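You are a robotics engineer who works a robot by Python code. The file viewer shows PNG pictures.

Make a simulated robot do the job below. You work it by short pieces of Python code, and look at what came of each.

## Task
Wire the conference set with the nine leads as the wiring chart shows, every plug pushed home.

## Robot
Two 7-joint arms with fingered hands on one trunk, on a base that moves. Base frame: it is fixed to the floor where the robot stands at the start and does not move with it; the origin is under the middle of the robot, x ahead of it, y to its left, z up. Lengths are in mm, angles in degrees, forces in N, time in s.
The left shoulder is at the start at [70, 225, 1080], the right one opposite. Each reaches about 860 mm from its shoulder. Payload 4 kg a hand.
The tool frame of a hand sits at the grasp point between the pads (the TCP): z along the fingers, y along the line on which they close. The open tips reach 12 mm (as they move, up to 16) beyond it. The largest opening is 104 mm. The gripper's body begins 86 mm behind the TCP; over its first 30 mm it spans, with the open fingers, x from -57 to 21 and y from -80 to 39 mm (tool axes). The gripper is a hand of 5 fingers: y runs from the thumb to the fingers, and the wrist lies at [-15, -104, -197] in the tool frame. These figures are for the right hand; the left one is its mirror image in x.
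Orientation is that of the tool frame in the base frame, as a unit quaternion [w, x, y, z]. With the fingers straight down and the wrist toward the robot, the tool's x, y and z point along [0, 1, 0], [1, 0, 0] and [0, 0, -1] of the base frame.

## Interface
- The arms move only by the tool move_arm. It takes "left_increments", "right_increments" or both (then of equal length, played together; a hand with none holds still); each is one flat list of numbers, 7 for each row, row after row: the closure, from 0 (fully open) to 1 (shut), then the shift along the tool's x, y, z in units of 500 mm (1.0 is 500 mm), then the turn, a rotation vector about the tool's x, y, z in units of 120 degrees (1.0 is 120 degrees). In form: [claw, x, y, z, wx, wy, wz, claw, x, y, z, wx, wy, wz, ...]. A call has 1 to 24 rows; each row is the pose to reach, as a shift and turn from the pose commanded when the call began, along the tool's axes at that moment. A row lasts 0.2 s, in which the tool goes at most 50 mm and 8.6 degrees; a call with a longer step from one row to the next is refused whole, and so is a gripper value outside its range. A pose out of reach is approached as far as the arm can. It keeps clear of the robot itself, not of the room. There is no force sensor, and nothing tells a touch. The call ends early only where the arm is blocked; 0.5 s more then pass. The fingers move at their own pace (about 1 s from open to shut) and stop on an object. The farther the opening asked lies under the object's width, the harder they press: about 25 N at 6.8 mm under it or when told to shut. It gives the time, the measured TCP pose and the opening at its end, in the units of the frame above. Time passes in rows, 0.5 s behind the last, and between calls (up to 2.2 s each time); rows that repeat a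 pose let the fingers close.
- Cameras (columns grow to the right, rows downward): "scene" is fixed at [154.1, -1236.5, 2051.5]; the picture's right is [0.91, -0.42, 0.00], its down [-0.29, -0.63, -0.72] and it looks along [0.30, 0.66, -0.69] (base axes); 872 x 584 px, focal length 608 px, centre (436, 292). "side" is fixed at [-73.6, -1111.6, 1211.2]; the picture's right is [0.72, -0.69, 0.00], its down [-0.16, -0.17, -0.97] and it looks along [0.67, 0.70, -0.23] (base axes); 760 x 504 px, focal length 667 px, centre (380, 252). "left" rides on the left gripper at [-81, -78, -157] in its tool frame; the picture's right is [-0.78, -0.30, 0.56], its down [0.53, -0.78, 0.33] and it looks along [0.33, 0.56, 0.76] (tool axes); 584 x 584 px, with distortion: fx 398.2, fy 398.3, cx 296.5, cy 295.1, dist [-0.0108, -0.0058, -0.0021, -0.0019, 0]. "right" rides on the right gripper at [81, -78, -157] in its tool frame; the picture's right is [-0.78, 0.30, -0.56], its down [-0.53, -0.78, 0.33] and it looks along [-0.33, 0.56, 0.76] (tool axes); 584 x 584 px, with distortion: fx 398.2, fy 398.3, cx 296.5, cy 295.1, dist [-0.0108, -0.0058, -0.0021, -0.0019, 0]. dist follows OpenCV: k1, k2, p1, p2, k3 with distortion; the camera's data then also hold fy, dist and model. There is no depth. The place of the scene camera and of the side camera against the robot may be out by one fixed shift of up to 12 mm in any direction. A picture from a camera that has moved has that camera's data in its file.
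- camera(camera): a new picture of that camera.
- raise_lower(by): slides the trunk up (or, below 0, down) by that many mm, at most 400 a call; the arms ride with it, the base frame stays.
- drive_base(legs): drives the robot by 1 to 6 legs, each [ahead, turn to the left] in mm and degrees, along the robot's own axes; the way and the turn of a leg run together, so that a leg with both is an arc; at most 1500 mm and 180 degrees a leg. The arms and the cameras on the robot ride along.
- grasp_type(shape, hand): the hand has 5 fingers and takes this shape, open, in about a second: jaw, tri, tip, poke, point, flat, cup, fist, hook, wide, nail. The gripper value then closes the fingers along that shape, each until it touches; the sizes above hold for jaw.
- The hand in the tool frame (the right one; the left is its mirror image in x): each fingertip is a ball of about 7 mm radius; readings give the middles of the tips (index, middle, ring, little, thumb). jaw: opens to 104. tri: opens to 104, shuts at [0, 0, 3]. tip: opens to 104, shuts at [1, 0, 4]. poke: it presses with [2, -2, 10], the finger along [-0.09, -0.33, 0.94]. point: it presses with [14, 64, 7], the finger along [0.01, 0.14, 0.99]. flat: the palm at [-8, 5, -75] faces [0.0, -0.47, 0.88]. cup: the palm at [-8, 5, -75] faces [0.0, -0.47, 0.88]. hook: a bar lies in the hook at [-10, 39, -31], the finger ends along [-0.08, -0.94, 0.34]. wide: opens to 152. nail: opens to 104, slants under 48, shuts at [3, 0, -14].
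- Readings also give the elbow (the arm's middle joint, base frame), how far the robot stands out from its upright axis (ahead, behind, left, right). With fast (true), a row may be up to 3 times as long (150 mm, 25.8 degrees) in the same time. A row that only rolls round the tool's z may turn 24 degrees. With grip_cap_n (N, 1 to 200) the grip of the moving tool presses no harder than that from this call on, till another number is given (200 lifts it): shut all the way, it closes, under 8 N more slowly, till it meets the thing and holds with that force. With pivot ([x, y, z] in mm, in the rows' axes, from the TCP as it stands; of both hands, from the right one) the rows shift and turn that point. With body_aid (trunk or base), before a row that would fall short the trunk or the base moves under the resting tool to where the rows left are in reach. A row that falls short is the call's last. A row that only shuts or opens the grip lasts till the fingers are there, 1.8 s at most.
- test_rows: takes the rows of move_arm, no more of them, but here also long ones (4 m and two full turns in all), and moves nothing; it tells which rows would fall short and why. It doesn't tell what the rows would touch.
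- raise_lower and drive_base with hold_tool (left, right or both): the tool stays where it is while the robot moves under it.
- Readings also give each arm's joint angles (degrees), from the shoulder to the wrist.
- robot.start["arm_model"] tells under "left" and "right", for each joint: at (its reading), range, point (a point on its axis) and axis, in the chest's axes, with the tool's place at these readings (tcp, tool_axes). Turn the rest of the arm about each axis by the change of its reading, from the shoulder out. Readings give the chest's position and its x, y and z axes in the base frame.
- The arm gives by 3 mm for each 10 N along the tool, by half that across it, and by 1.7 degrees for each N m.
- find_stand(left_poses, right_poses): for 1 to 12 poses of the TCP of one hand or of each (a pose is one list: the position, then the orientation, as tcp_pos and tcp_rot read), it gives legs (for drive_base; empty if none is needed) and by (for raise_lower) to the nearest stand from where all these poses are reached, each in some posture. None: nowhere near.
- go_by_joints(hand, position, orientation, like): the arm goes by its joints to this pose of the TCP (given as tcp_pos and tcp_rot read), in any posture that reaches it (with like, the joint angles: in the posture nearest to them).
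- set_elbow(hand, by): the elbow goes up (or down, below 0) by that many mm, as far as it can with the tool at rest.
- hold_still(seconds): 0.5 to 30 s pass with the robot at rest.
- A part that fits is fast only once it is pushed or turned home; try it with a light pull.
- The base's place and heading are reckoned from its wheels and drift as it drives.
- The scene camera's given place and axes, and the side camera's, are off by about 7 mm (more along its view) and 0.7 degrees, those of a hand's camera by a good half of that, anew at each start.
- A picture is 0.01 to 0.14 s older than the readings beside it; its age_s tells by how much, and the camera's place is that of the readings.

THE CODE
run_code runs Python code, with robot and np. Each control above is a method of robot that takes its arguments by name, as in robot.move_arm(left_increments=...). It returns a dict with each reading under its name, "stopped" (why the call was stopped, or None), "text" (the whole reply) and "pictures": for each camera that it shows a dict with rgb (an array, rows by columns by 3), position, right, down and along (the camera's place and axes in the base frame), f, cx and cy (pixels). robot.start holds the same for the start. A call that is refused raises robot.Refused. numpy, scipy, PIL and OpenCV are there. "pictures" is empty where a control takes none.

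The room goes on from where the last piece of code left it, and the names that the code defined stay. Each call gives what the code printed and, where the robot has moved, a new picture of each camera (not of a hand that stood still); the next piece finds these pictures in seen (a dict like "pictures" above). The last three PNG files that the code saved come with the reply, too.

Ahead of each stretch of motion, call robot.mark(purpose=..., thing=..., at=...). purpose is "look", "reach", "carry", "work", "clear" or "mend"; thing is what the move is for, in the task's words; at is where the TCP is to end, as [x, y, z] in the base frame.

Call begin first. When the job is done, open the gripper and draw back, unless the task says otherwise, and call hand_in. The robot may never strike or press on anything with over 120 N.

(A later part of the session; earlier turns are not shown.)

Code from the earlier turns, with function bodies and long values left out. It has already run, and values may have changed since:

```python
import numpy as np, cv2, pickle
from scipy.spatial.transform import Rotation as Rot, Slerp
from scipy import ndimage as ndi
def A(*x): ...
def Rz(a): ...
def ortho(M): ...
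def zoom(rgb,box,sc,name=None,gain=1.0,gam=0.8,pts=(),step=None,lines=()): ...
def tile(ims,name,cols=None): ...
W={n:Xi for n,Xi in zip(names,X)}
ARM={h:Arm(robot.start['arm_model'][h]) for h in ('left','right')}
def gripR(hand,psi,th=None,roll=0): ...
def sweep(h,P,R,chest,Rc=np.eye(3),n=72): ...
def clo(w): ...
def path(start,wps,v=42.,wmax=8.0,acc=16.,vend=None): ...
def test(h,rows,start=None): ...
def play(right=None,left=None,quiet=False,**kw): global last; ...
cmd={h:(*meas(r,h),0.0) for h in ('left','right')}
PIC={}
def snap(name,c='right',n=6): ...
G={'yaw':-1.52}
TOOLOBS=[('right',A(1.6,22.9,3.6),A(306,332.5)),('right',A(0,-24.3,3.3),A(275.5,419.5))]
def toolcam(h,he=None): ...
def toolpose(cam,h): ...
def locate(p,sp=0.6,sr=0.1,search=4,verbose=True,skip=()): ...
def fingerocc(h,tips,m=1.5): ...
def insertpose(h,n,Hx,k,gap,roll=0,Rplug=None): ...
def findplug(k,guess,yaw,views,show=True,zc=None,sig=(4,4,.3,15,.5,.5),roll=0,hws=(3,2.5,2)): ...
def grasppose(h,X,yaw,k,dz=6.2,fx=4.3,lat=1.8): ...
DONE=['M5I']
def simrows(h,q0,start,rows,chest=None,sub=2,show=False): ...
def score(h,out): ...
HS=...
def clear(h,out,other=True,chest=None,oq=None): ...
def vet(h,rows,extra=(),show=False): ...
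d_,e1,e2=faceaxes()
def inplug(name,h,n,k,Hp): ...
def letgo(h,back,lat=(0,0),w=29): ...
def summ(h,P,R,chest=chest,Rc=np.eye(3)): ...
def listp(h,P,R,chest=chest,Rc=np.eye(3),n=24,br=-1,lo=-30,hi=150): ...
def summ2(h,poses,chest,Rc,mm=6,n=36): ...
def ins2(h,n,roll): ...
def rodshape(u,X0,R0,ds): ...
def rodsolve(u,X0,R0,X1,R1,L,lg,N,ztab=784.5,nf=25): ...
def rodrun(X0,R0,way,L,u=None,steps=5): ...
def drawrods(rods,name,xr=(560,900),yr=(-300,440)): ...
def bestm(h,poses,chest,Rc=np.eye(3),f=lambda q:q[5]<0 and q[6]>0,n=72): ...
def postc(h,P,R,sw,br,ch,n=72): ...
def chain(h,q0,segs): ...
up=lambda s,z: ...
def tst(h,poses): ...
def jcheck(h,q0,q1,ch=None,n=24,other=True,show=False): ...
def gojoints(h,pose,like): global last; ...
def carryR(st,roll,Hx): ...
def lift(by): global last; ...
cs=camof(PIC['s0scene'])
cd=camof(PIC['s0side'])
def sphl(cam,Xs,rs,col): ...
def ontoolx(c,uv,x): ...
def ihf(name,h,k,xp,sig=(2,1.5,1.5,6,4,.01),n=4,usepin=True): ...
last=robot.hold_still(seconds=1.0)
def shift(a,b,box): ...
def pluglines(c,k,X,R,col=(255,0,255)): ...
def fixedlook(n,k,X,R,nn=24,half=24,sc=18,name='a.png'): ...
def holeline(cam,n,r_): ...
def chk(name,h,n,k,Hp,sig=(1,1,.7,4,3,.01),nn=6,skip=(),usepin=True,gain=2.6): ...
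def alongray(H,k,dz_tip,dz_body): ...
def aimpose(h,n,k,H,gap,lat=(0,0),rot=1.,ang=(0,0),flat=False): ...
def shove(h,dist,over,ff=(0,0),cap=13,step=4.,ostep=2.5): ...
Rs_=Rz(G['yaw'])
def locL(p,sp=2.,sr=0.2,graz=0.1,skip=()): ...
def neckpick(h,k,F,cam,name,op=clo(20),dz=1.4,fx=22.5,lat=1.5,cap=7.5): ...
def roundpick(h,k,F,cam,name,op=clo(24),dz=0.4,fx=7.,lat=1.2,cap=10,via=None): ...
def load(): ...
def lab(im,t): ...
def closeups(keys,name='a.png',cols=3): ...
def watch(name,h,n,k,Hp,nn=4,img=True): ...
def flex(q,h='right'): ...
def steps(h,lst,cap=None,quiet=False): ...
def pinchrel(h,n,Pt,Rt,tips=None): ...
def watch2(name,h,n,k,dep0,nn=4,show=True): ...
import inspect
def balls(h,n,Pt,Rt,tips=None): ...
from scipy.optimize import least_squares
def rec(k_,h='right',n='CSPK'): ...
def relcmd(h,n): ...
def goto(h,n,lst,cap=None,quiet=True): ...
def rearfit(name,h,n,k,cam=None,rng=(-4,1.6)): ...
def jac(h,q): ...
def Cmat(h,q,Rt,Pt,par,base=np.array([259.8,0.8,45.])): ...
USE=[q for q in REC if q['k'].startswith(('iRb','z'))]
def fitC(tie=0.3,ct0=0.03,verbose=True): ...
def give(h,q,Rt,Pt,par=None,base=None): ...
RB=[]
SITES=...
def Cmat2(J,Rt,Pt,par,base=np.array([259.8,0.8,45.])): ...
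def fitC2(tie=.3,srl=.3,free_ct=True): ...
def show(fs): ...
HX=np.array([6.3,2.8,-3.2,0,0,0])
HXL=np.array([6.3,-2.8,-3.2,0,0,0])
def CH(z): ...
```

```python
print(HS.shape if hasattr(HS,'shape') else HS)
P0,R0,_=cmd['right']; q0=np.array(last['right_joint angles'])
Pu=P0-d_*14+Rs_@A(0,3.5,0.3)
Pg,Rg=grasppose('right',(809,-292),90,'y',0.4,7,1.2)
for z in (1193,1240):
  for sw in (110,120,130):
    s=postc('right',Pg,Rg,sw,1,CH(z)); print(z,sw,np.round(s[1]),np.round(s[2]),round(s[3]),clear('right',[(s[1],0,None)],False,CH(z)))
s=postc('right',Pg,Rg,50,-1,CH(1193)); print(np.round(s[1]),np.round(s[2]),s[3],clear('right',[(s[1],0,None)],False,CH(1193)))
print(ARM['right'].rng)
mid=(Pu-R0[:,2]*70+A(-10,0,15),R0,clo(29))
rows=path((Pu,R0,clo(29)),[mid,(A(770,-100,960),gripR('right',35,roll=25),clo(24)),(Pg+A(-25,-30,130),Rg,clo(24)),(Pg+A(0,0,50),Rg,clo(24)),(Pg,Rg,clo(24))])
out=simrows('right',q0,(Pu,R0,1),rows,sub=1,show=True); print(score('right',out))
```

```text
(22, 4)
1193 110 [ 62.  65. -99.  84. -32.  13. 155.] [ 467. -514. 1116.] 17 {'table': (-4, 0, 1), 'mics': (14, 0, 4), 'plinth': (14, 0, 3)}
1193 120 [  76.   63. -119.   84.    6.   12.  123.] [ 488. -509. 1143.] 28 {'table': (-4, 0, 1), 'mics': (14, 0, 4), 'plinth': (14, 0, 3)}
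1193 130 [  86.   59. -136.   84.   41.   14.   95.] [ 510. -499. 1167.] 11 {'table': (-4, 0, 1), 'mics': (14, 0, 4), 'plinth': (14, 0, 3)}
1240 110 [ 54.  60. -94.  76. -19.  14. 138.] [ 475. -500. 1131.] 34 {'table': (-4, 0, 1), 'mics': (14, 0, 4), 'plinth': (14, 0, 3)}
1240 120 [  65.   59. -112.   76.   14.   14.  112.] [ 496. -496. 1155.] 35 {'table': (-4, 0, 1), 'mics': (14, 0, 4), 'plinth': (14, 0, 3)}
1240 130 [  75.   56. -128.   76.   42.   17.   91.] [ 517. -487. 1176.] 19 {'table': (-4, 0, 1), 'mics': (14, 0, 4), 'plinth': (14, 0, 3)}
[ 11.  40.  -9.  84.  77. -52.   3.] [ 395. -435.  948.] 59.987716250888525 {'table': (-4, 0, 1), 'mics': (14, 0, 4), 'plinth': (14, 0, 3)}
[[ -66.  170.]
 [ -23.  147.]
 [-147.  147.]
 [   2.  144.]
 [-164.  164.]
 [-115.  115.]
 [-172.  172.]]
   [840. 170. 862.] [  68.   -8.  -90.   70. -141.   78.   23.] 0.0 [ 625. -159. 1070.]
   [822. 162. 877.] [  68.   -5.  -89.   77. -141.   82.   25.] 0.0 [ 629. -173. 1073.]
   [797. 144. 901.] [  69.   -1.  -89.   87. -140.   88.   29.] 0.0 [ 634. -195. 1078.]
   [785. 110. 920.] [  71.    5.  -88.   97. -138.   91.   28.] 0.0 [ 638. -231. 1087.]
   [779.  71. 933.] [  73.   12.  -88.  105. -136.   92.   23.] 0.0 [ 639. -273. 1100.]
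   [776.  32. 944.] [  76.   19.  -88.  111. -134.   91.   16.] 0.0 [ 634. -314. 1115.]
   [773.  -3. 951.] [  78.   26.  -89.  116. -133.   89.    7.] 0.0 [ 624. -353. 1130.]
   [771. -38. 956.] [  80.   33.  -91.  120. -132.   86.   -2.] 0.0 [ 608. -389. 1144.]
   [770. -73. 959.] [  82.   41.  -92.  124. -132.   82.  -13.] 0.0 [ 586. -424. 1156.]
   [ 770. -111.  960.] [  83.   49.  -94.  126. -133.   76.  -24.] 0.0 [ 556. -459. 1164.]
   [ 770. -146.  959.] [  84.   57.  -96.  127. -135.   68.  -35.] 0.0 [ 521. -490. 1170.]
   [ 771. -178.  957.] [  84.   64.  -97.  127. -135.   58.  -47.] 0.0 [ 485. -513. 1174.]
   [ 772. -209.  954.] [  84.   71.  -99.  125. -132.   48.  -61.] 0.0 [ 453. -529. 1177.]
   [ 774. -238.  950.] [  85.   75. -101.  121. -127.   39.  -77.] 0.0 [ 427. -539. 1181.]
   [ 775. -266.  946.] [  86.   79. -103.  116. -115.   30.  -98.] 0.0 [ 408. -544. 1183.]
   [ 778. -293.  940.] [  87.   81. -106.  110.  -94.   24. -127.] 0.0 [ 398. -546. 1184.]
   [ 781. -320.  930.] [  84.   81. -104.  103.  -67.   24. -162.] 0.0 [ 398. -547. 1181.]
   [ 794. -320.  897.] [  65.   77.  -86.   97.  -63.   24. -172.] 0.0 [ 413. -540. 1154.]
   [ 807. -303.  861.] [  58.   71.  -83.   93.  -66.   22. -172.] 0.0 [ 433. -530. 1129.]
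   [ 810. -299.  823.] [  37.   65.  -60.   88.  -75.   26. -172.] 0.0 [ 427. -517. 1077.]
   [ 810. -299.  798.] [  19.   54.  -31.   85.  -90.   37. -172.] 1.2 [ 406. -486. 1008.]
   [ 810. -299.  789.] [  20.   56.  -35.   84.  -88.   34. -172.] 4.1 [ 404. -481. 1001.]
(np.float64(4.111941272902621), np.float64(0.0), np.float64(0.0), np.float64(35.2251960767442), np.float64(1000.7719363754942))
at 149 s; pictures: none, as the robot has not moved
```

```python
def release(h,n,unl,w=26,dist=65,extra=A(-8,0,14)):
    """unl: commanded (x,y,z) in the socket's frame at which the arm is unloaded"""
    P,R,c=cmd[h]; P1=W[n]+Rs_@np.array(unl); 
    rows=[((P+P1)/2,R,c),(P1,R,c),(P1,R,clo(w))]+path((P1,R,clo(w)),[(P1-R[:,2]*dist+extra,R,clo(w))],v=30,acc=14)
    tt=test(h,rows)
    if 'every' not in tt: print(tt); return
    robot.mark(purpose='clear',thing='plug in '+n,at=[float(v) for v in np.round(rows[-1][0])]); return play(**{h:rows},quiet=True)
print(relcmd('right','CSPK'))
release('right','CSPK',(-30.5,-4.6,1.3))
p=snap('z10','right',4); cam=locate(p,1.5,.15,skip=DONE); c=cam.proj(W['CSPK']-d_*14)
box=(c[0]-50,c[1]-35,c[0]+50,c[1]+35)
tile([zoom(p['rgb'],box,8,None,2.8,step=10),zoom(p['rgb'],box,8,None,2.8,lines=pluglines(cam,'r',W['CSPK']-d_*12.8,Rz(G['yaw'])))],'a.png')
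print(last['right_joint angles'])
```

```text
[-19.   -8.4   0.3]
located [-0.16  0.06 -1.76 -0.06  0.05 -0.  ] {'SPK': ([-0.08, 0.5], 57), 'SUPC': ([-0.01, 0.09], 72), 'CP': ([0.01, -0.17], 72), 'SUPR': ([-0.03, -0.14], 72), 'CREC': ([0.0, -0.22], 72), 'RECP': ([0.03, 0.32], 72)}
[70.1, -0.7, -88.3, 88.7, -139.4, 88.8, 28.8]
at 151 s; pictures: scene, right, left, side, a.png
```

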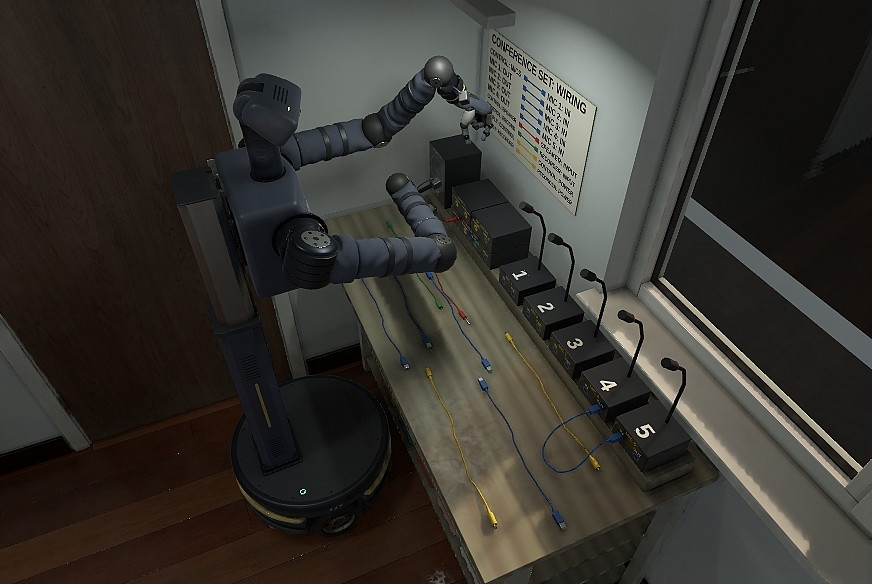

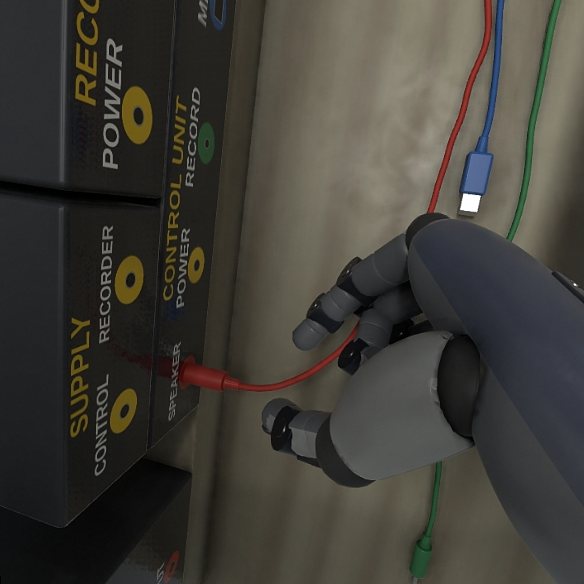

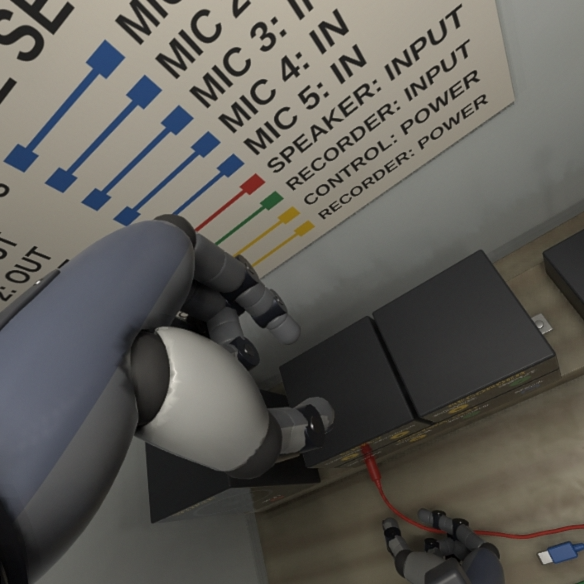

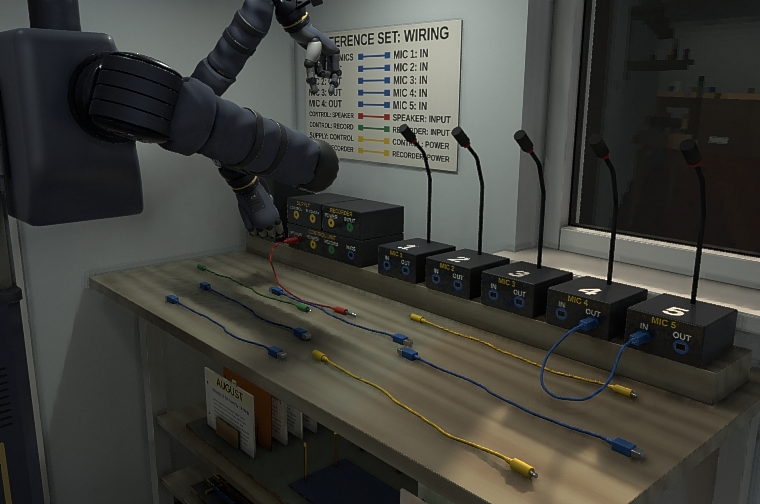

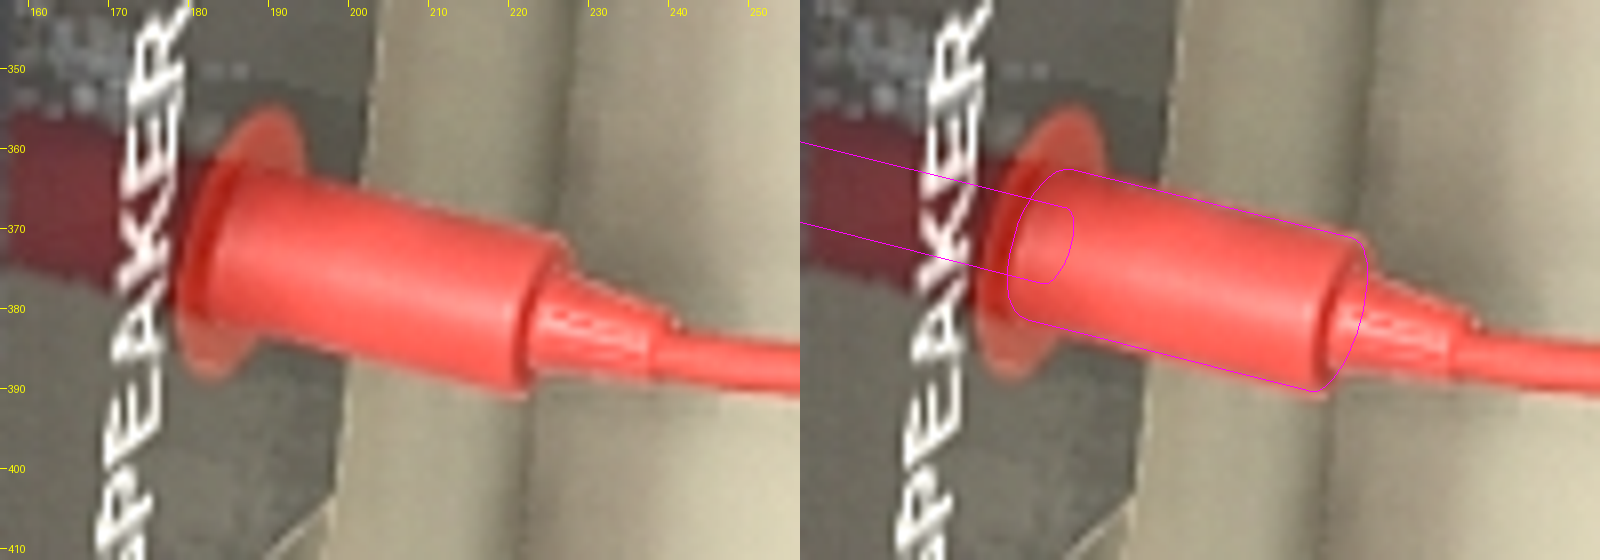

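```python
def flip(q):
    q=np.array(q,float); w=lambda a:(a+180)%360-180; return np.r_[q[:4],w(q[4]+180),-q[5],w(q[6]+180)]
def jori(h,q0,q1,n=8,ch=None):
    ch=np.array(last['chest position']) if ch is None else ch
    for t in np.linspace(0,1,n+1):
        q=q0+(q1-q0)*t; P,R=ARM[h].fk(q); Rw=R@gripR(h,0).T; e=Rot.from_matrix(Rw).as_euler('ZYX',degrees=True); print('   ',np.round(P+ch),'yaw,pitch,roll',np.round(A(e[0],-e[1],e[2])))
q0=np.array(last['right_joint angles']); ch=np.array(last['chest position'])
Ph=Pg+A(-15,-10,120)
for sw in (105,115,125,135):
    for tag,P_ in (('hover',Ph),('grasp',Pg)):
        S=[s for s in sweep('right',P_,Rg,ch,n=72) if abs(s[0]-sw)<1 and s[1][1]<90]
        for s in S: print(sw,tag,np.round(s[1]),round(s[3]))
s=postc('right',Ph,Rg,50,-1,ch); print(np.round(s[1]),jcheck('right',q0,s[1])); jori('right',q0,s[1])
```

```text
105 hover [  84.   76. -107.   99.  119.  -21.   10.] 40
105 hover [  84.   76. -107.   99.  -61.   21. -170.] 2
105 grasp [ 55.  65. -88.  84. 134. -15. -14.] 30
105 grasp [ 55.  65. -88.  84. -46.  15. 166.] 6
115 hover [ 107.   72. -136.   99.  141.  -15.   -7.] 11
115 grasp [  69.   64. -109.   84.  -14.   12.  140.] 32
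125 grasp [  82.   61. -128.   84. -155.  -13.  -73.] 9
125 grasp [  82.   61. -128.   84.   25.   13.  107.] 19
135 grasp [  90.   56. -143.   84. -127.  -17.  -94.] 4
135 grasp [  90.   56. -143.   84.   53.   17.   86.] 4
[ 11.  48.  -1.  99.  77. -63.  18.] ('dev 218 sink 15 len 973', {'mics': (-2, 21, 1), 'back': (39, 17, 0), 'gooseneck': (-29, 15, 16)})
    [798. 139. 906.] yaw,pitch,roll [-4. -0. 48.]
    [732. 187. 901.] yaw,pitch,roll [  4. -31.  78.]
    [727. 206. 980.] yaw,pitch,roll [ 28. -49. 128.]
    [ 798.  154. 1067.] yaw,pitch,roll [  55.  -49. -174.]
    [ 896.   31. 1093.] yaw,pitch,roll [  67.  -40. -127.]
    [ 956. -115. 1047.] yaw,pitch,roll [ 71. -32. -87.]
    [ 949. -233.  968.] yaw,pitch,roll [ 76. -24. -52.]
    [ 886. -294.  910.] yaw,pitch,roll [ 82. -14. -22.]
    [ 795. -309.  909.] yaw,pitch,roll [90. -0. -0.]
at 151 s; pictures: none, as the robot has not moved
```

```python
ch2=CH(1280.)
for sw in (125,130,135,140,145):
    for tag,P_ in (('hover',Ph),('h50',Pg+A(0,0,50)),('grasp',Pg)):
        S=[s for s in sweep('right',P_,Rg,ch2,n=72) if abs(s[0]-sw)<1 and s[1][1]<90 and s[1][5]<0]
        for s in S: print(sw,tag,np.round(s[1]),round(s[3]),np.round(s[2]))
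Ph=Pg+A(-10,-5,90)
for sw in (130,135):
    s=postc('right',Ph,Rg,sw,-1,ch2); print(np.round(s[1]),jcheck('right',q0,s[1],ch2)); jori('right',q0,s[1],ch=ch2)
```

```text
125 hover [  91.   65. -135.   90. -161.  -12.  -66.] 3 [ 479. -518. 1269.]
125 h50 [  73.   58. -122.   78. -151.  -15.  -78.] 13 [ 505. -495. 1214.]
125 grasp [  62.   53. -115.   68. -149.  -18.  -82.] 15 [ 512. -477. 1173.]
130 hover [  96.   63. -143.   90. -143.  -13.  -80.] 4 [ 491. -512. 1282.]
130 h50 [  77.   56. -130.   78. -138.  -16.  -88.] 17 [ 516. -490. 1224.]
130 grasp [  66.   52. -123.   68. -139.  -20.  -89.] 24 [ 522. -473. 1182.]
135 h50 [  81.   54. -137.   78. -127.  -19.  -95.] 10 [ 527. -484. 1234.]
135 grasp [  70.   50. -129.   68. -129.  -22.  -95.] 18 [ 532. -468. 1190.]
140 h50 [  84.   52. -143.   78. -118.  -22. -101.] 4 [ 538. -476. 1243.]
140 grasp [  73.   48. -136.   68. -121.  -24.  -99.] 11 [ 543. -462. 1198.]
145 grasp [  75.   46. -142.   68. -114.  -27. -102.] 5 [ 553. -454. 1204.]
[  88.   61. -137.   86. -139.  -14.  -86.] ('dev 93 sink 1 len 508', {'mics': (-24, 17, 0), 'plinth': (32, 19, 0), 'stack': (-30, 11, 0), 'gooseneck': (7, 15, 20)})
    [798. 140. 993.] yaw,pitch,roll [-4. -0. 48.]
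    [833. 106. 964.] yaw,pitch,roll [10.  3. 43.]
    [859.  62. 939.] yaw,pitch,roll [23.  4. 38.]
    [876.   8. 917.] yaw,pitch,roll [36.  5. 32.]
    [882. -52. 900.] yaw,pitch,roll [48.  5. 26.]
    [ 877. -117.  888.] yaw,pitch,roll [60.  4. 20.]
    [ 861. -182.  881.] yaw,pitch,roll [71.  3. 14.]
    [ 835. -246.  878.] yaw,pitch,roll [81.  2.  8.]
    [ 800. -304.  879.] yaw,pitch,roll [90. -0.  0.]
[  92.   58. -144.   86. -127.  -17.  -95.] ('dev 86 sink 6 len 502', {'mics': (-22, 16, 2), 'plinth': (25, 18, 0), 'stack': (-19, 11, 2), 'gooseneck': (15, 15, 20)})
    [798. 140. 993.] yaw,pitch,roll [-4. -0. 48.]
    [827. 109. 960.] yaw,pitch,roll [11.  2. 43.]
    [848.  65. 930.] yaw,pitch,roll [25.  2. 37.]
    [862.  12. 907.] yaw,pitch,roll [39.  2. 32.]
    [866. -48. 889.] yaw,pitch,roll [52.  1. 27.]
    [ 862. -113.  878.] yaw,pitch,roll [63.  1. 22.]
    [ 849. -180.  873.] yaw,pitch,roll [73.  1. 16.]
    [ 828. -244.  874.] yaw,pitch,roll [83.  1.  9.]
    [ 800. -304.  879.] yaw,pitch,roll [90. -0.  0.]
at 151 s; pictures: none, as the robot has not moved
```

```python
ps=snap('a1s','side',8); pc=snap('a1c','scene',8)
occ0=[]
FY1=findplug('y',(809,-292),90,[(ps,cd,occ0),(pc,cs,occ0)],zc=788.4,show=False)
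FRb=findplug('r',(745,-180),-90,[(ps,cd,occ0),(pc,cs,occ0)],zc=788.4,show=False)
tile(FY1['ims']+FRb['ims'],'a.png',2)
for z in (1193,1280,1330):
    print(z)
    for s in sorted([s for s in sweep('right',Pg,Rg,CH(z),n=24) if s[1][1]<90 and s[1][5]>0 and s[0]>-40],key=lambda s:s[0]): print('  ',round(s[0]),np.round(s[1]),round(s[3]))
```

```text
plug [ 812.38 -293.3   788.48   85.92   -0.02   -0.  ] sd [0.59 0.93 0.27 3.62 0.5  0.5 ] mad 0.16
plug [ 735.86 -162.89  788.48  -87.71   -0.01    0.  ] sd [0.66 2.17 0.28 4.87 0.5  0.5 ] mad 0.11
1193
   -30 [  29.   -6.   50.   84. -155.   94.  150.] 9
   -15 [  22.    1.   39.   84. -143.   89.  158.] 14
   0 [  16.    9.   28.   84. -133.   82.  166.] 6
   105 [ 54.  65. -88.  84. -46.  15. 166.] 6
   120 [  76.   63. -119.   84.    6.   12.  123.] 28
   135 [  90.   56. -143.   84.   53.   17.   86.] 4
1280
   -30 [  27.   -4.   52.   68. -152.   82.  140.] 12
   -15 [  21.    2.   40.   68. -141.   77.  147.] 23
   0 [  16.    9.   28.   68. -130.   71.  154.] 18
   15 [  13.   16.   16.   68. -120.   64.  159.] 13
   30 [  12.   24.    4.   68. -110.   56.  164.] 8
   45 [ 12.  32.  -9.  68. -99.  48. 166.] 6
   60 [ 15.  40. -24.  68. -88.  39. 167.] 5
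   75 [ 21.  47. -40.  68. -73.  31. 165.] 7
   90 [ 31.  52. -60.  68. -53.  23. 156.] 16
   105 [ 44.  55. -84.  68. -22.  17. 136.] 36
   120 [  58.   54. -108.   68.   18.   17.  106.] 39
   135 [  70.   50. -129.   68.   51.   22.   85.] 18
1330
   -30 [  27.   -0.   53.   56. -149.   74.  134.] 15
   -15 [  22.    4.   40.   56. -138.   70.  140.] 26
   0 [  18.   10.   27.   56. -127.   64.  145.] 27
   15 [  16.   16.   14.   56. -116.   58.  149.] 23
   30 [  15.   23.    1.   56. -104.   52.  152.] 20
   45 [ 15.  30. -12.  56. -92.  44. 154.] 18
   60 [ 18.  36. -27.  56. -78.  37. 153.] 19
   75 [ 23.  41. -44.  56. -61.  31. 148.] 24
   90 [ 31.  46. -62.  56. -40.  25. 139.] 33
   105 [ 40.  48. -82.  56. -11.  22. 122.] 50
   120 [  50.   47. -103.   56.   20.   22.  103.] 44
   135 [  59.   45. -123.   56.   46.   26.   88.] 24
   150 [  66.   40. -141.   56.   67.   32.   80.] 6
at 151 s; pictures: a.png
```

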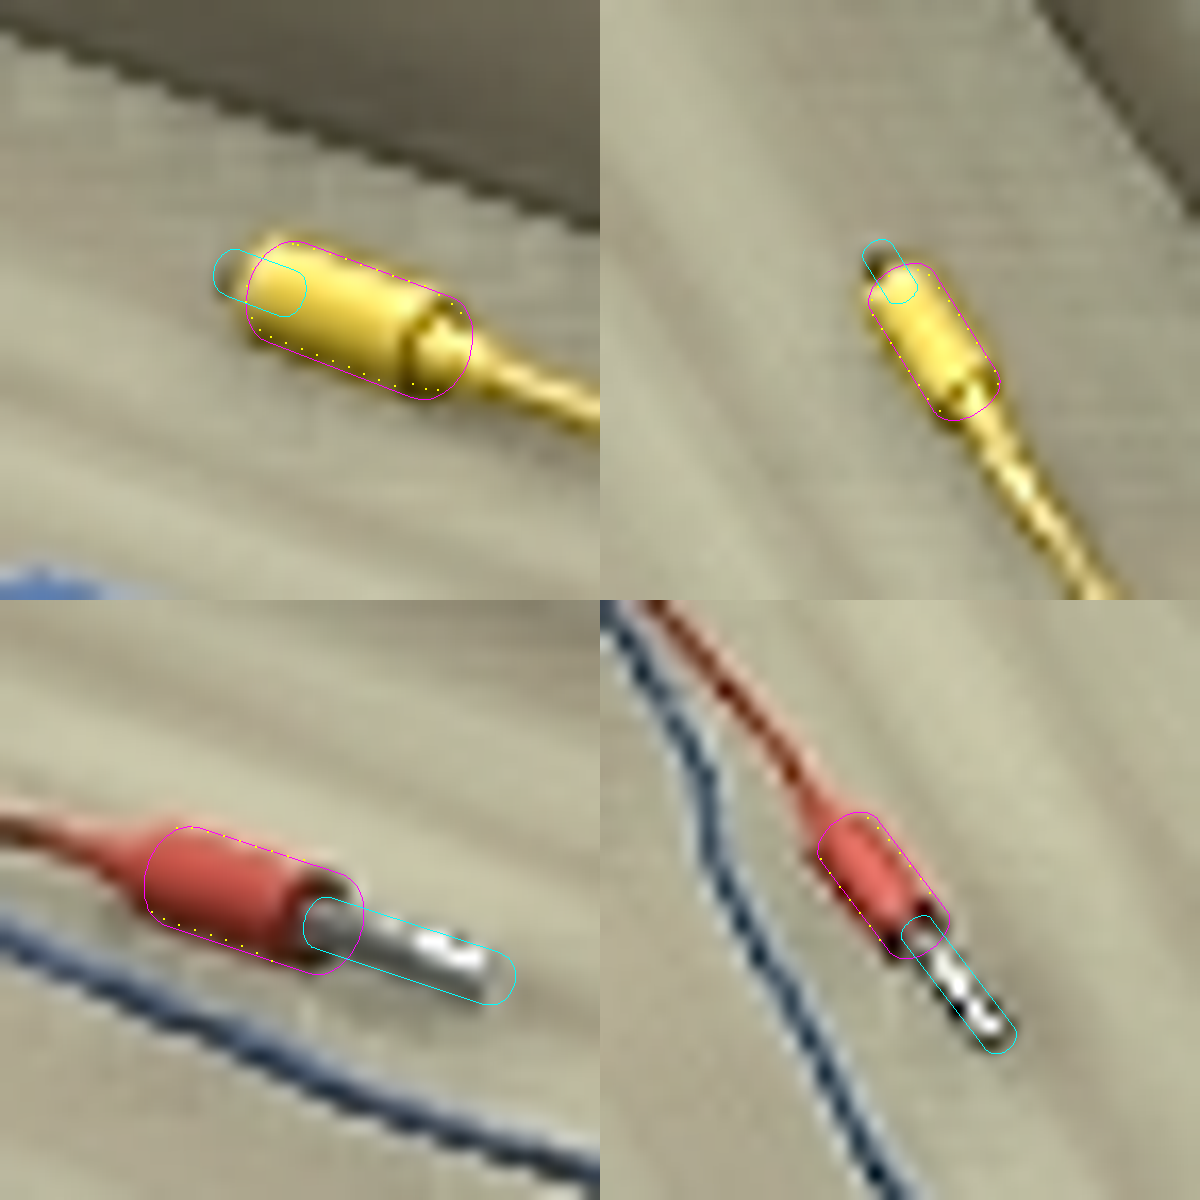

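```python
Pg,Rg=grasppose('right',FY1['X'],86,'y',0.4,7,1.2)
for z in (1040,1080,1120,1160):
    print(z)
    for s in sorted([s for s in sweep('right',Pg,Rg,CH(z),n=18) if s[1][1]<100 and s[1][5]>0 and 30<s[0]<125],key=lambda s:s[0]): print('  ',round(s[0]),np.round(s[1]),round(s[3]),np.round(s[2]),clear('right',[(s[1],0,None)],False,CH(z)))
P2,R2=grasppose('right',(558,-310),90,'y',0.4,7,1.2)
for z in (1120,1193):
    print('Y2a',z)
    for s in sorted([s for s in sweep('right',P2,R2,CH(z),n=18) if s[1][1]<120 and s[1][5]>0 and 0<s[0]<145],key=lambda s:s[0]): print('  ',round(s[0]),np.round(s[1]),round(s[3]))
```

```text
1040
   40 [  16.   42.    3.  102. -112.   71. -155.] 17 [ 416. -444.  809.] {'table': (-15, 0, 25), 'mics': (13, 0, 3), 'plinth': (13, 0, 3)}
   60 [  18.   57.  -12.  102. -103.   56. -149.] 23 [ 404. -497.  870.] {'table': (-4, 0, 1), 'mics': (13, 0, 3), 'plinth': (13, 0, 3)}
   80 [  32.   70.  -38.  102.  -92.   40. -147.] 25 [ 407. -530.  944.] {'table': (-4, 0, 1), 'mics': (13, 0, 3), 'plinth': (13, 0, 3)}
   100 [  82.   76.  -99.  102.  -78.   24. -149.] 23 [ 424. -540. 1024.] {'table': (-4, 0, 1), 'mics': (13, 0, 3), 'plinth': (13, 0, 3)}
1080
   40 [  13.   39.    2.   99. -113.   67. -159.] 13 [ 405. -434.  837.] {'table': (-4, 0, 1), 'mics': (13, 0, 3), 'plinth': (13, 0, 3)}
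   60 [  15.   54.  -13.   99. -104.   52. -153.] 19 [ 398. -488.  894.] {'table': (-4, 0, 1), 'mics': (13, 0, 3), 'plinth': (13, 0, 3)}
   80 [  28.   67.  -37.   99.  -94.   37. -150.] 22 [ 406. -524.  965.] {'table': (-4, 0, 1), 'mics': (13, 0, 3), 'plinth': (13, 0, 3)}
   100 [  69.   74.  -90.   99.  -79.   21. -152.] 20 [ 429. -536. 1041.] {'table': (-4, 0, 1), 'mics': (13, 0, 3), 'plinth': (13, 0, 3)}
   120 [ 110.   67. -143.   99.  -32.    8.  172.] 0 [ 463. -524. 1112.] {'table': (-4, 0, 1), 'mics': (13, 0, 3), 'plinth': (13, 0, 3)}
1120
   40 [  11.   37.    2.   95. -114.   63. -164.] 8 [ 397. -424.  866.] {'table': (-4, 0, 1), 'mics': (13, 0, 3), 'plinth': (13, 0, 3)}
   60 [  13.   51.  -14.   95. -104.   49. -158.] 14 [ 394. -479.  920.] {'table': (-4, 0, 1), 'mics': (13, 0, 3), 'plinth': (13, 0, 3)}
   80 [  25.   64.  -38.   95.  -93.   34. -155.] 17 [ 407. -516.  987.] {'table': (-4, 0, 1), 'mics': (13, 0, 3), 'plinth': (13, 0, 3)}
   100 [  58.   72.  -83.   95.  -78.   19. -157.] 15 [ 434. -531. 1057.] {'table': (-4, 0, 1), 'mics': (13, 0, 3), 'plinth': (13, 0, 3)}
   120 [  97.   67. -134.   95.  -17.    6.  154.] 13 [ 472. -522. 1124.] {'table': (-4, 0, 1), 'mics': (13, 0, 3), 'plinth': (13, 0, 3)}
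1160
   40 [   9.   35.    0.   91. -113.   59. -169.] 3 [ 391. -414.  897.] {'table': (-4, 0, 1), 'mics': (13, 0, 3), 'plinth': (13, 0, 3)}
   60 [  12.   49.  -16.   91. -103.   45. -163.] 9 [ 392. -469.  947.] {'table': (-4, 0, 1), 'mics': (13, 0, 3), 'plinth': (13, 0, 3)}
   80 [  23.   61.  -39.   91.  -92.   31. -160.] 12 [ 409. -507. 1009.] {'table': (-4, 0, 1), 'mics': (13, 0, 3), 'plinth': (13, 0, 3)}
   100 [  51.   68.  -79.   91.  -74.   16. -165.] 7 [ 439. -523. 1074.] {'table': (-4, 0, 1), 'mics': (13, 0, 3), 'plinth': (13, 0, 3)}
   120 [  85.   65. -126.   91.    4.    6.  130.] 21 [ 480. -517. 1135.] {'table': (-4, 0, 1), 'mics': (13, 0, 3), 'plinth': (13, 0, 3)}
Y2a 1120
   20 [ -17.    5.   51.  128. -111.  100.  171.] 1
   120 [  78.  110. -124.  128.  -43.   11.  149.] 16
   140 [ 22. 106. -80. 128.  57.  14.  55.] 16
Y2a 1193
   20 [ -19.    0.   48.  118. -115.   93.  159.] 13
   40 [ -30.   12.   38.  118. -106.   76.  165.] 7
   60 [-40.  26.  30. 118. -98.  59. 169.] 3
   80 [-49.  41.  24. 118. -89.  42. 170.] 2
   100 [-58.  56.  20. 118. -76.  24. 166.] 6
   140 [  43.   95. -106.  118.   62.   16.   45.] 26
at 151 s; pictures: none, as the robot has not moved
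```

```python
OP=clo(24)
Pw=Pg+A(-12,-25,150)
rowsR=path(cmd['right'],[(A(778,-90,945),gripR('right',35,roll=26),OP),(Pw,Rg,OP)])
vet('right',rowsR)
PgL,RgL=grasppose('left',FRb['X'],-88,'r',0.4,7,1.2)
qL=np.array(last['left_joint angles']); print(cmd['left'][0],qL)
rowsL=path(cmd['left'],[(A(760,-70,1060),ortho(Rot.from_matrix(np.array([cmd['left'][1],RgL])).mean([.35,.65]).as_matrix()),clo(22)),(PgL+A(0,4,110),RgL,clo(22)),(PgL+A(0,0,45),RgL,clo(22))])
out=simrows('left',qL,cmd['left'],rowsL,sub=1,show=True); print(score('left',out)); qRw=simrows('right',last['right_joint angles'],cmd['right'],rowsR,sub=1)[-1][0]
print(clear('left',out,True,None,qRw)); print(test('left',rowsL))
```

```text
15 rows; sim err 0.0 margin 13 end 13 step 30 elbow 1083 q [  87.   79. -105.  101.  -69.   24. -159.] 
  clear {} 
  every row is in reach
[ 868.1   46.5 1211.5] [  85.7    6.1  -39.9   81.2   36.3 -115.2   42.7]
   [ 862.   42. 1207.] [  85.    6.  -40.   83.   37. -115.   44.] 0.0 [ 657.  249. 1178.]
   [ 847.   29. 1193.] [  82.    7.  -41.   88.   39. -115.   50.] 0.0 [ 656.  254. 1164.]
   [ 824.    9. 1170.] [  78.    8.  -41.   96.   40. -114.   57.] 0.0 [ 652.  255. 1137.]
   [ 802.  -13. 1143.] [  72.    7.  -41.  102.   38. -113.   63.] 0.0 [ 645.  252. 1104.]
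   [ 782.  -34. 1114.] [  66.    6.  -42.  108.   36. -111.   68.] 0.0 [ 634.  249. 1071.]
   [ 767.  -56. 1082.] [  60.    6.  -44.  112.   32. -107.   72.] 0.0 [ 619.  246. 1039.]
   [ 757.  -77. 1049.] [  54.    6.  -47.  114.   27. -102.   75.] 0.0 [ 602.  245. 1009.]
   [ 750. -100. 1015.] [ 48.   6. -50. 114.  23. -95.  78.] 0.0 [582. 243. 983.]
   [ 743. -121.  981.] [ 43.   6. -53. 113.  18. -88.  80.] 0.0 [561. 242. 959.]
   [ 739. -140.  944.] [ 38.   6. -56. 110.  13. -80.  82.] 0.0 [540. 241. 940.]
   [ 737. -151.  905.] [ 34.   6. -59. 107.   9. -73.  83.] 0.0 [522. 242. 926.]
   [ 737. -155.  867.] [ 31.   6. -60. 103.   7. -67.  84.] 0.0 [508. 245. 917.]
   [ 737. -156.  843.] [ 30.   7. -61. 100.   5. -63.  84.] 0.0 [500. 246. 912.]
   [ 737. -156.  834.] [ 29.   7. -61.  99.   4. -62.  84.] 0.0 [497. 247. 910.]
(np.float64(0.02578376093990007), np.float64(0.0), np.float64(29.7770871980991), np.float64(7.676149641010937), np.float64(909.8669159020054))
Traceback (most recent call last):
  File "code172", line 9, in <module>
    print(clear('left',out,True,None,qRw)); print(test('left',rowsL))
          ~~~~~^^^^^^^^^^^^^^^^^^^^^^^^^^
IndexError: invalid index to scalar variable.
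at 151 s; pictures: scene, side
```

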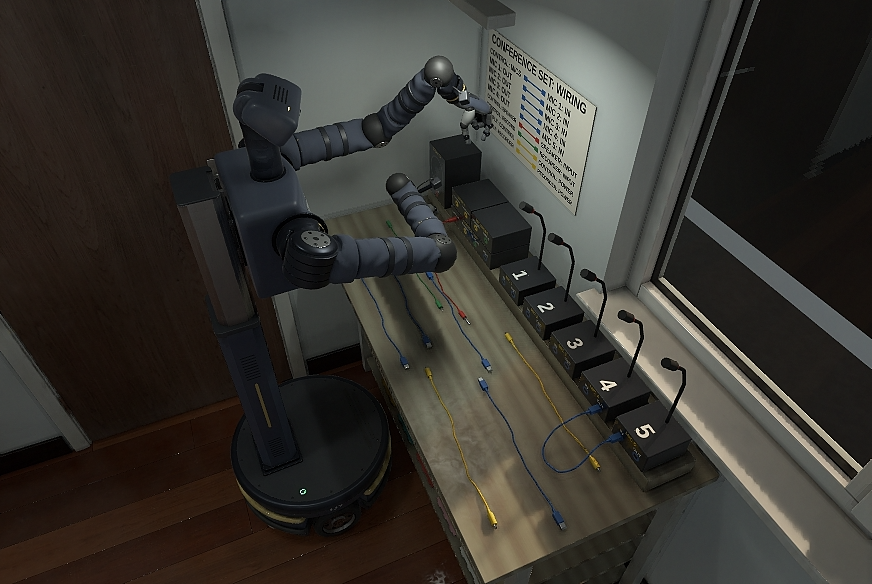

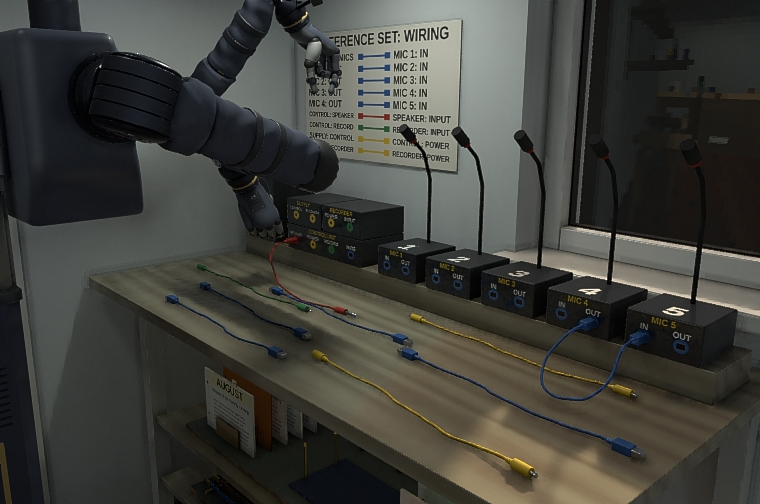

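```python
def mark(purpose,thing,P): robot.mark(purpose=purpose,thing=thing,at=[float(v) for v in np.round(P)])
mark('reach','yellow lead, first plug',rowsR[-1][0])
play(right=rowsR)
print(clear('left',out,True)); print(test('left',rowsL))
p=snap('wR','right',4); print(last['right_fingertips'])
```

```text
r t154.9 [ 801.6 -325.8  939.9] err [ 0.51 -0.43  1.1 ] [ 0.04 -0.27  0.05] w 27.0 q [  82.   80. -100.  101.  -70.   24. -158.] el [ 405. -544. 1178.] cz 1192.8
{'table': (41, 13, 1)}
every row is in reach
[[-0.1, 18.7, 4.1], [-9.3, -3.5, -46.8], [-24.8, -6.7, -55.0], [-36.4, -8.6, -61.3], [0.0, -19.8, 2.9]]
at 155 s; pictures: scene, right, side
```

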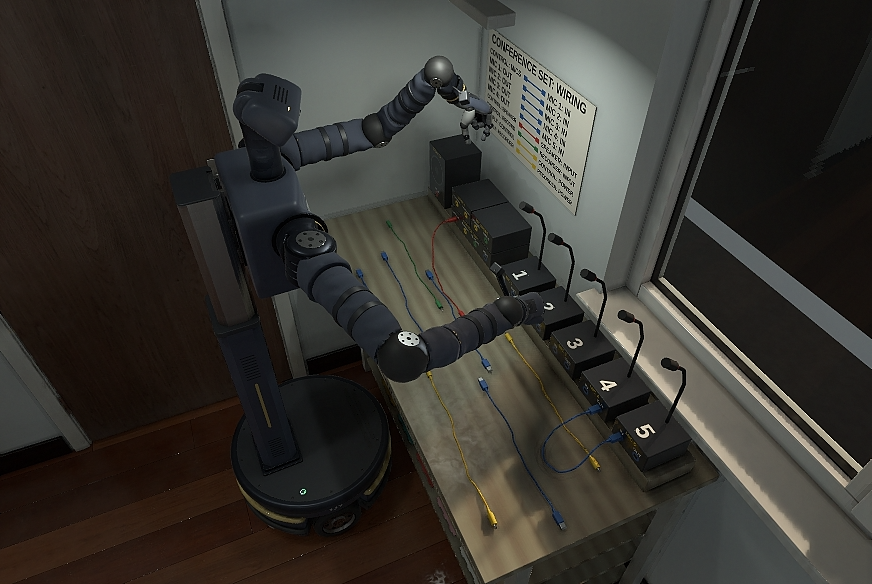

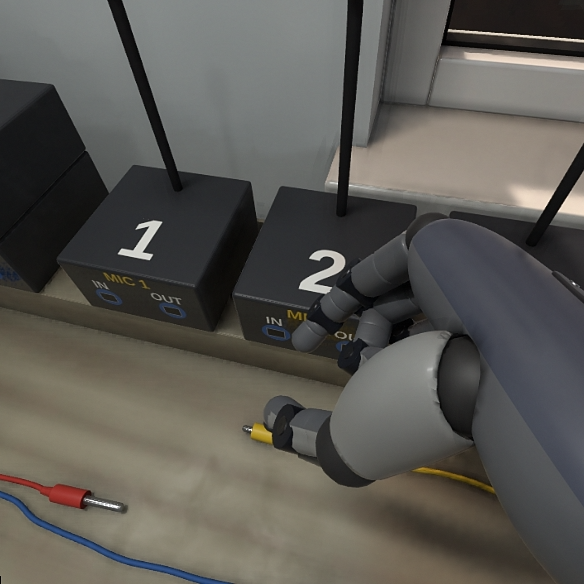

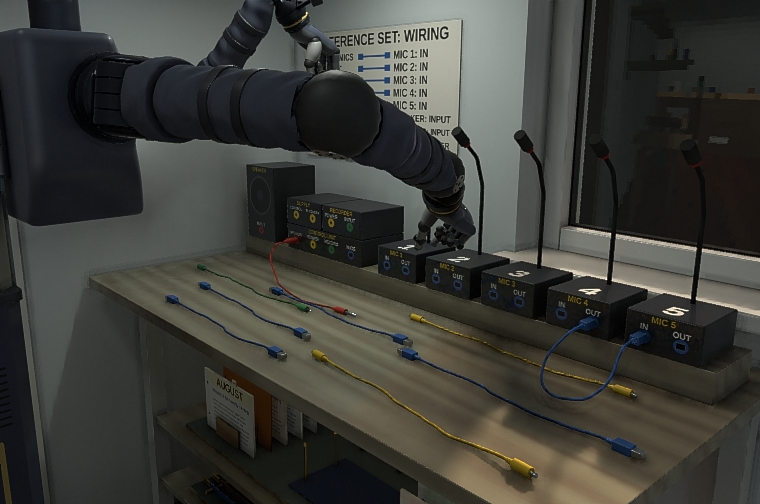

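```python
rowsL=path(cmd['left'],[(A(760,-70,1060),ortho(Rot.from_matrix(np.array([cmd['left'][1],RgL])).mean([.35,.65]).as_matrix()),clo(24)),(PgL+A(0,8,140),RgL,clo(24))])
vet('left',rowsL)
mark('reach','red lead, second plug',PgL)
play(left=rowsL)
p=snap('L1','left',6); cl=locate(p,2.,0.25,search=5,skip=DONE); print(last['left_fingertips'])
a=PIC['wR']['rgb'][:,::-1]; b=p['rgb']
tile([zoom(a,(100,200,340,500),3.5,None,1.6,step=20),zoom(b,(100,200,340,500),3.5,None,1.6,step=20)],'a.png')
```

```text
12 rows; sim err 0.0 margin 0 end 28 step 7 elbow 930 q [ 35.   5. -57. 109.  11. -77.  82.] 
  clear {} 
  every row is in reach
l t157.8 [ 735.2 -146.6  927.6] err [-1.62  1.25 -1.2 ] [ 0.03 -0.01 -0.03] w 23.2 q [ 50.  12. -71. 110.  17. -73.  99.] el [580. 280. 987.] cz 1192.4
located [ 0.4  -0.82 -0.24 -0.16  0.    0.  ] {'RECI': ([-0.01, -0.0], 72), 'M1I': ([-0.14, 0.01], 50), 'M1O': ([0.05, -0.02], 70), 'M2I': ([0.01, 0.01], 71), 'M2O': ([-0.02, 0.0], 68), 'M3I': ([-0.04, 0.05], 59)}
[[-1.4, 18.5, 3.9], [8.8, -3.5, -47.5], [25.0, -7.2, -55.0], [36.0, -8.0, -61.1], [-0.3, -20.1, 3.3]]
at 158 s; pictures: scene, left, side, a.png
```

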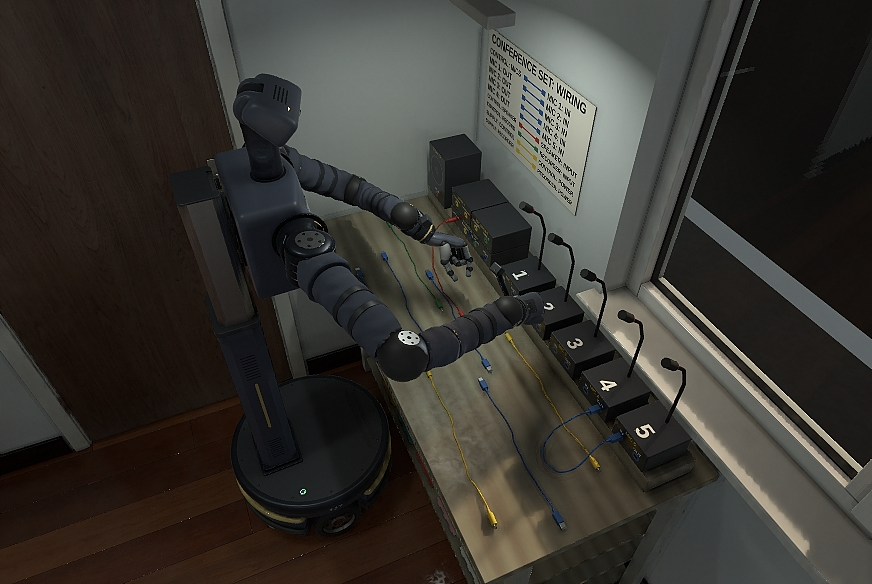

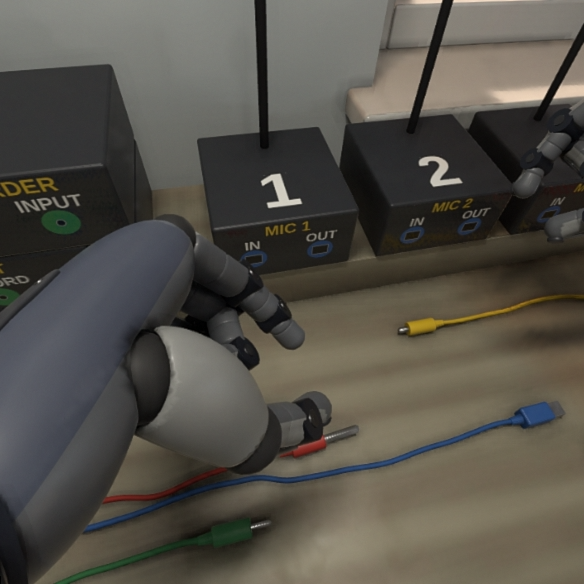

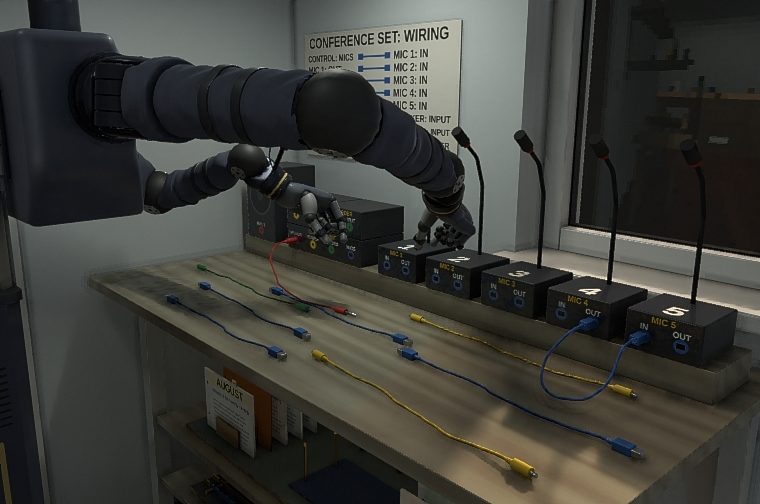

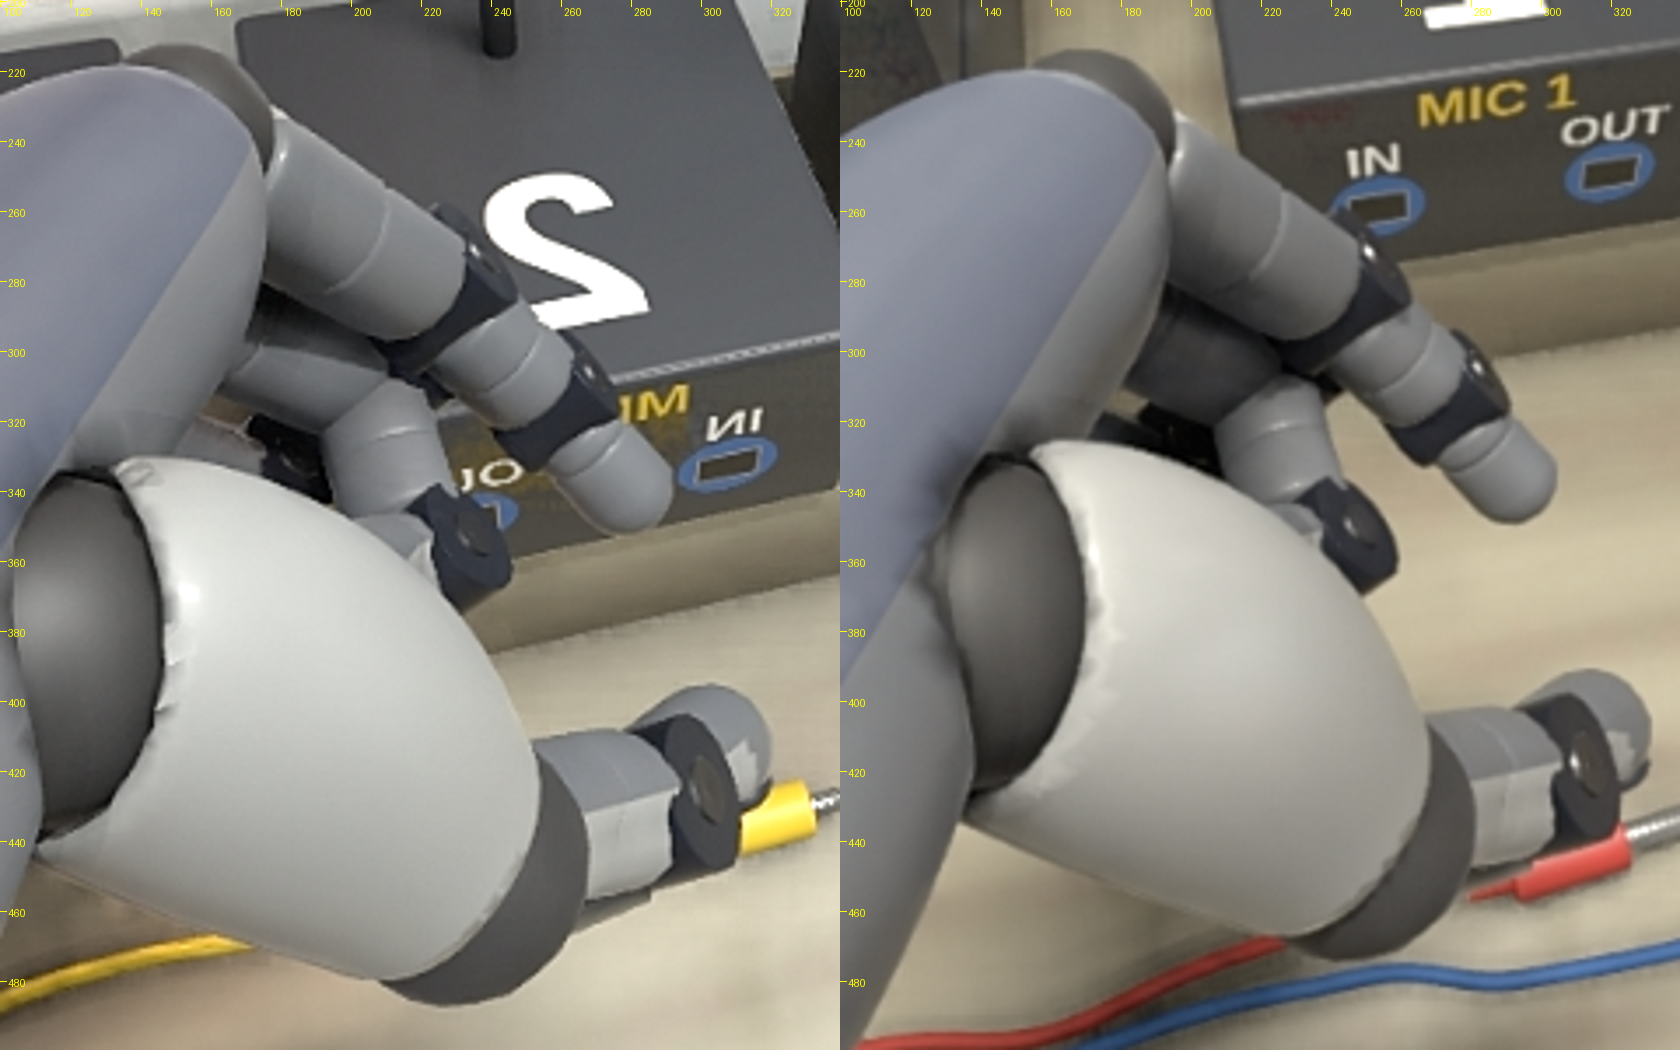

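```python
def circfit(rgb,c0,r0,angs):
    g=rgb.astype(float); pts=[]
    for a in np.radians(angs):
        u=A(np.cos(a),np.sin(a)); rs=np.arange(r0-4,r0+4.01,.2); xy=np.array(c0)+rs[:,None]*u
        pr=np.stack([ndi.map_coordinates(g[...,k],xy[:,::-1].T,order=1) for k in range(3)],1); ch=(pr[:,0]-pr[:,2])/(pr.sum(1)+10); gr=np.abs(np.gradient(ndi.gaussian_filter1d(ch,2)))*400+np.abs(np.gradient(ndi.gaussian_filter1d(pr.sum(1),2)))/3
        i=np.argmax(gr[3:-3])+3; pts.append(xy[i])
    pts=np.array(pts); s=least_squares(lambda x:np.linalg.norm(pts-x[:2],axis=1)-x[2],[*c0,r0],loss='soft_l1',f_scale=.3); return s.x,pts
tR=toolcam('right'); tL=toolcam('left')
fr=np.array(PIC['wR']['r']['right_fingertips']); fl=np.array(PIC['L1']['r']['left_fingertips'])
print('pred R',tR.proj(fr[0]),tR.proj(fr[4]),'pred L',tL.proj(fl[0]),tL.proj(fl[4]))
print('R',circfit(PIC['wR']['rgb'],(305.5,337.5),14.5,np.arange(70,250,8))[0],circfit(PIC['wR']['rgb'],(281,413),17.5,np.arange(170,300,8))[0])
print('L',circfit(PIC['L1']['rgb'],(290,334.5),14,np.arange(-70,110,8))[0],circfit(PIC['L1']['rgb'],(314,408),17,np.arange(-120,10,8))[0])
print(np.linalg.norm(tR.C-fr[0]),np.linalg.norm(tR.C-fr[4]),np.linalg.norm(tL.C-fl[0]),np.linalg.norm(tL.C-fl[4]))
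cr=locate(PIC['wR'],1.5,.15,skip=DONE)
oR=fingerocc('right',fr); oL=fingerocc('left',fl); print(type(oR),oR)
```

```text
pred R [303.78 339.76] [279.89 412.72] pred L [294.71 334.76] [316.86 406.6 ]
R [305.23 338.23  14.21] [281.55 413.43  18.39]
L [290.78 335.95  13.58] [313.12 409.    18.25]
197.4262068771789 181.3971874037076 202.6069967858988 187.36135018805737
located [ 0.44 -0.11  0.03 -0.02 -0.01  0.  ] {'M1I': ([-0.02, 0.0], 64), 'M1O': ([0.03, -0.02], 68), 'M2I': ([-0.01, 0.02], 69)}
<class 'list'> [array([[289.51, 330.27],
       [306.93, 304.53],
       [314.95, 297.69],
       [323.69, 295.66],
       [333.58, 298.38],
       [340.47, 304.93],
       [341.91, 310.44],
       [343.5 , 318.11],
       [340.73, 326.06],
       [334.73, 332.39],
       [313.42, 354.19],
       [306.4 , 356.95],
       [299.  , 356.39],
       [293.16, 352.68],
       [288.71, 348.23],
       [286.81, 339.56],
       [287.22, 336.79]]), array([[283.59, 443.31],
       [266.02, 430.59],
       [260.71, 423.85],
       [258.19, 413.25],
       [259.35, 408.15],
       [261.79, 401.08],
       [264.4 , 398.3 ],
       [271.03, 392.52],
       [290.18, 387.32],
       [307.18, 384.89],
       [352.06, 391.94],
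       [368.28, 397.49],
       [381.89, 411.17],
       [386.11, 426.19],
       [387.83, 436.95],
       [384.36, 447.68],
       [375.56, 462.57],
       [360.39, 471.03],
       [342.71, 471.29],
       [296.44, 449.42]])]
at 158 s; pictures: none, as the robot has not moved
```

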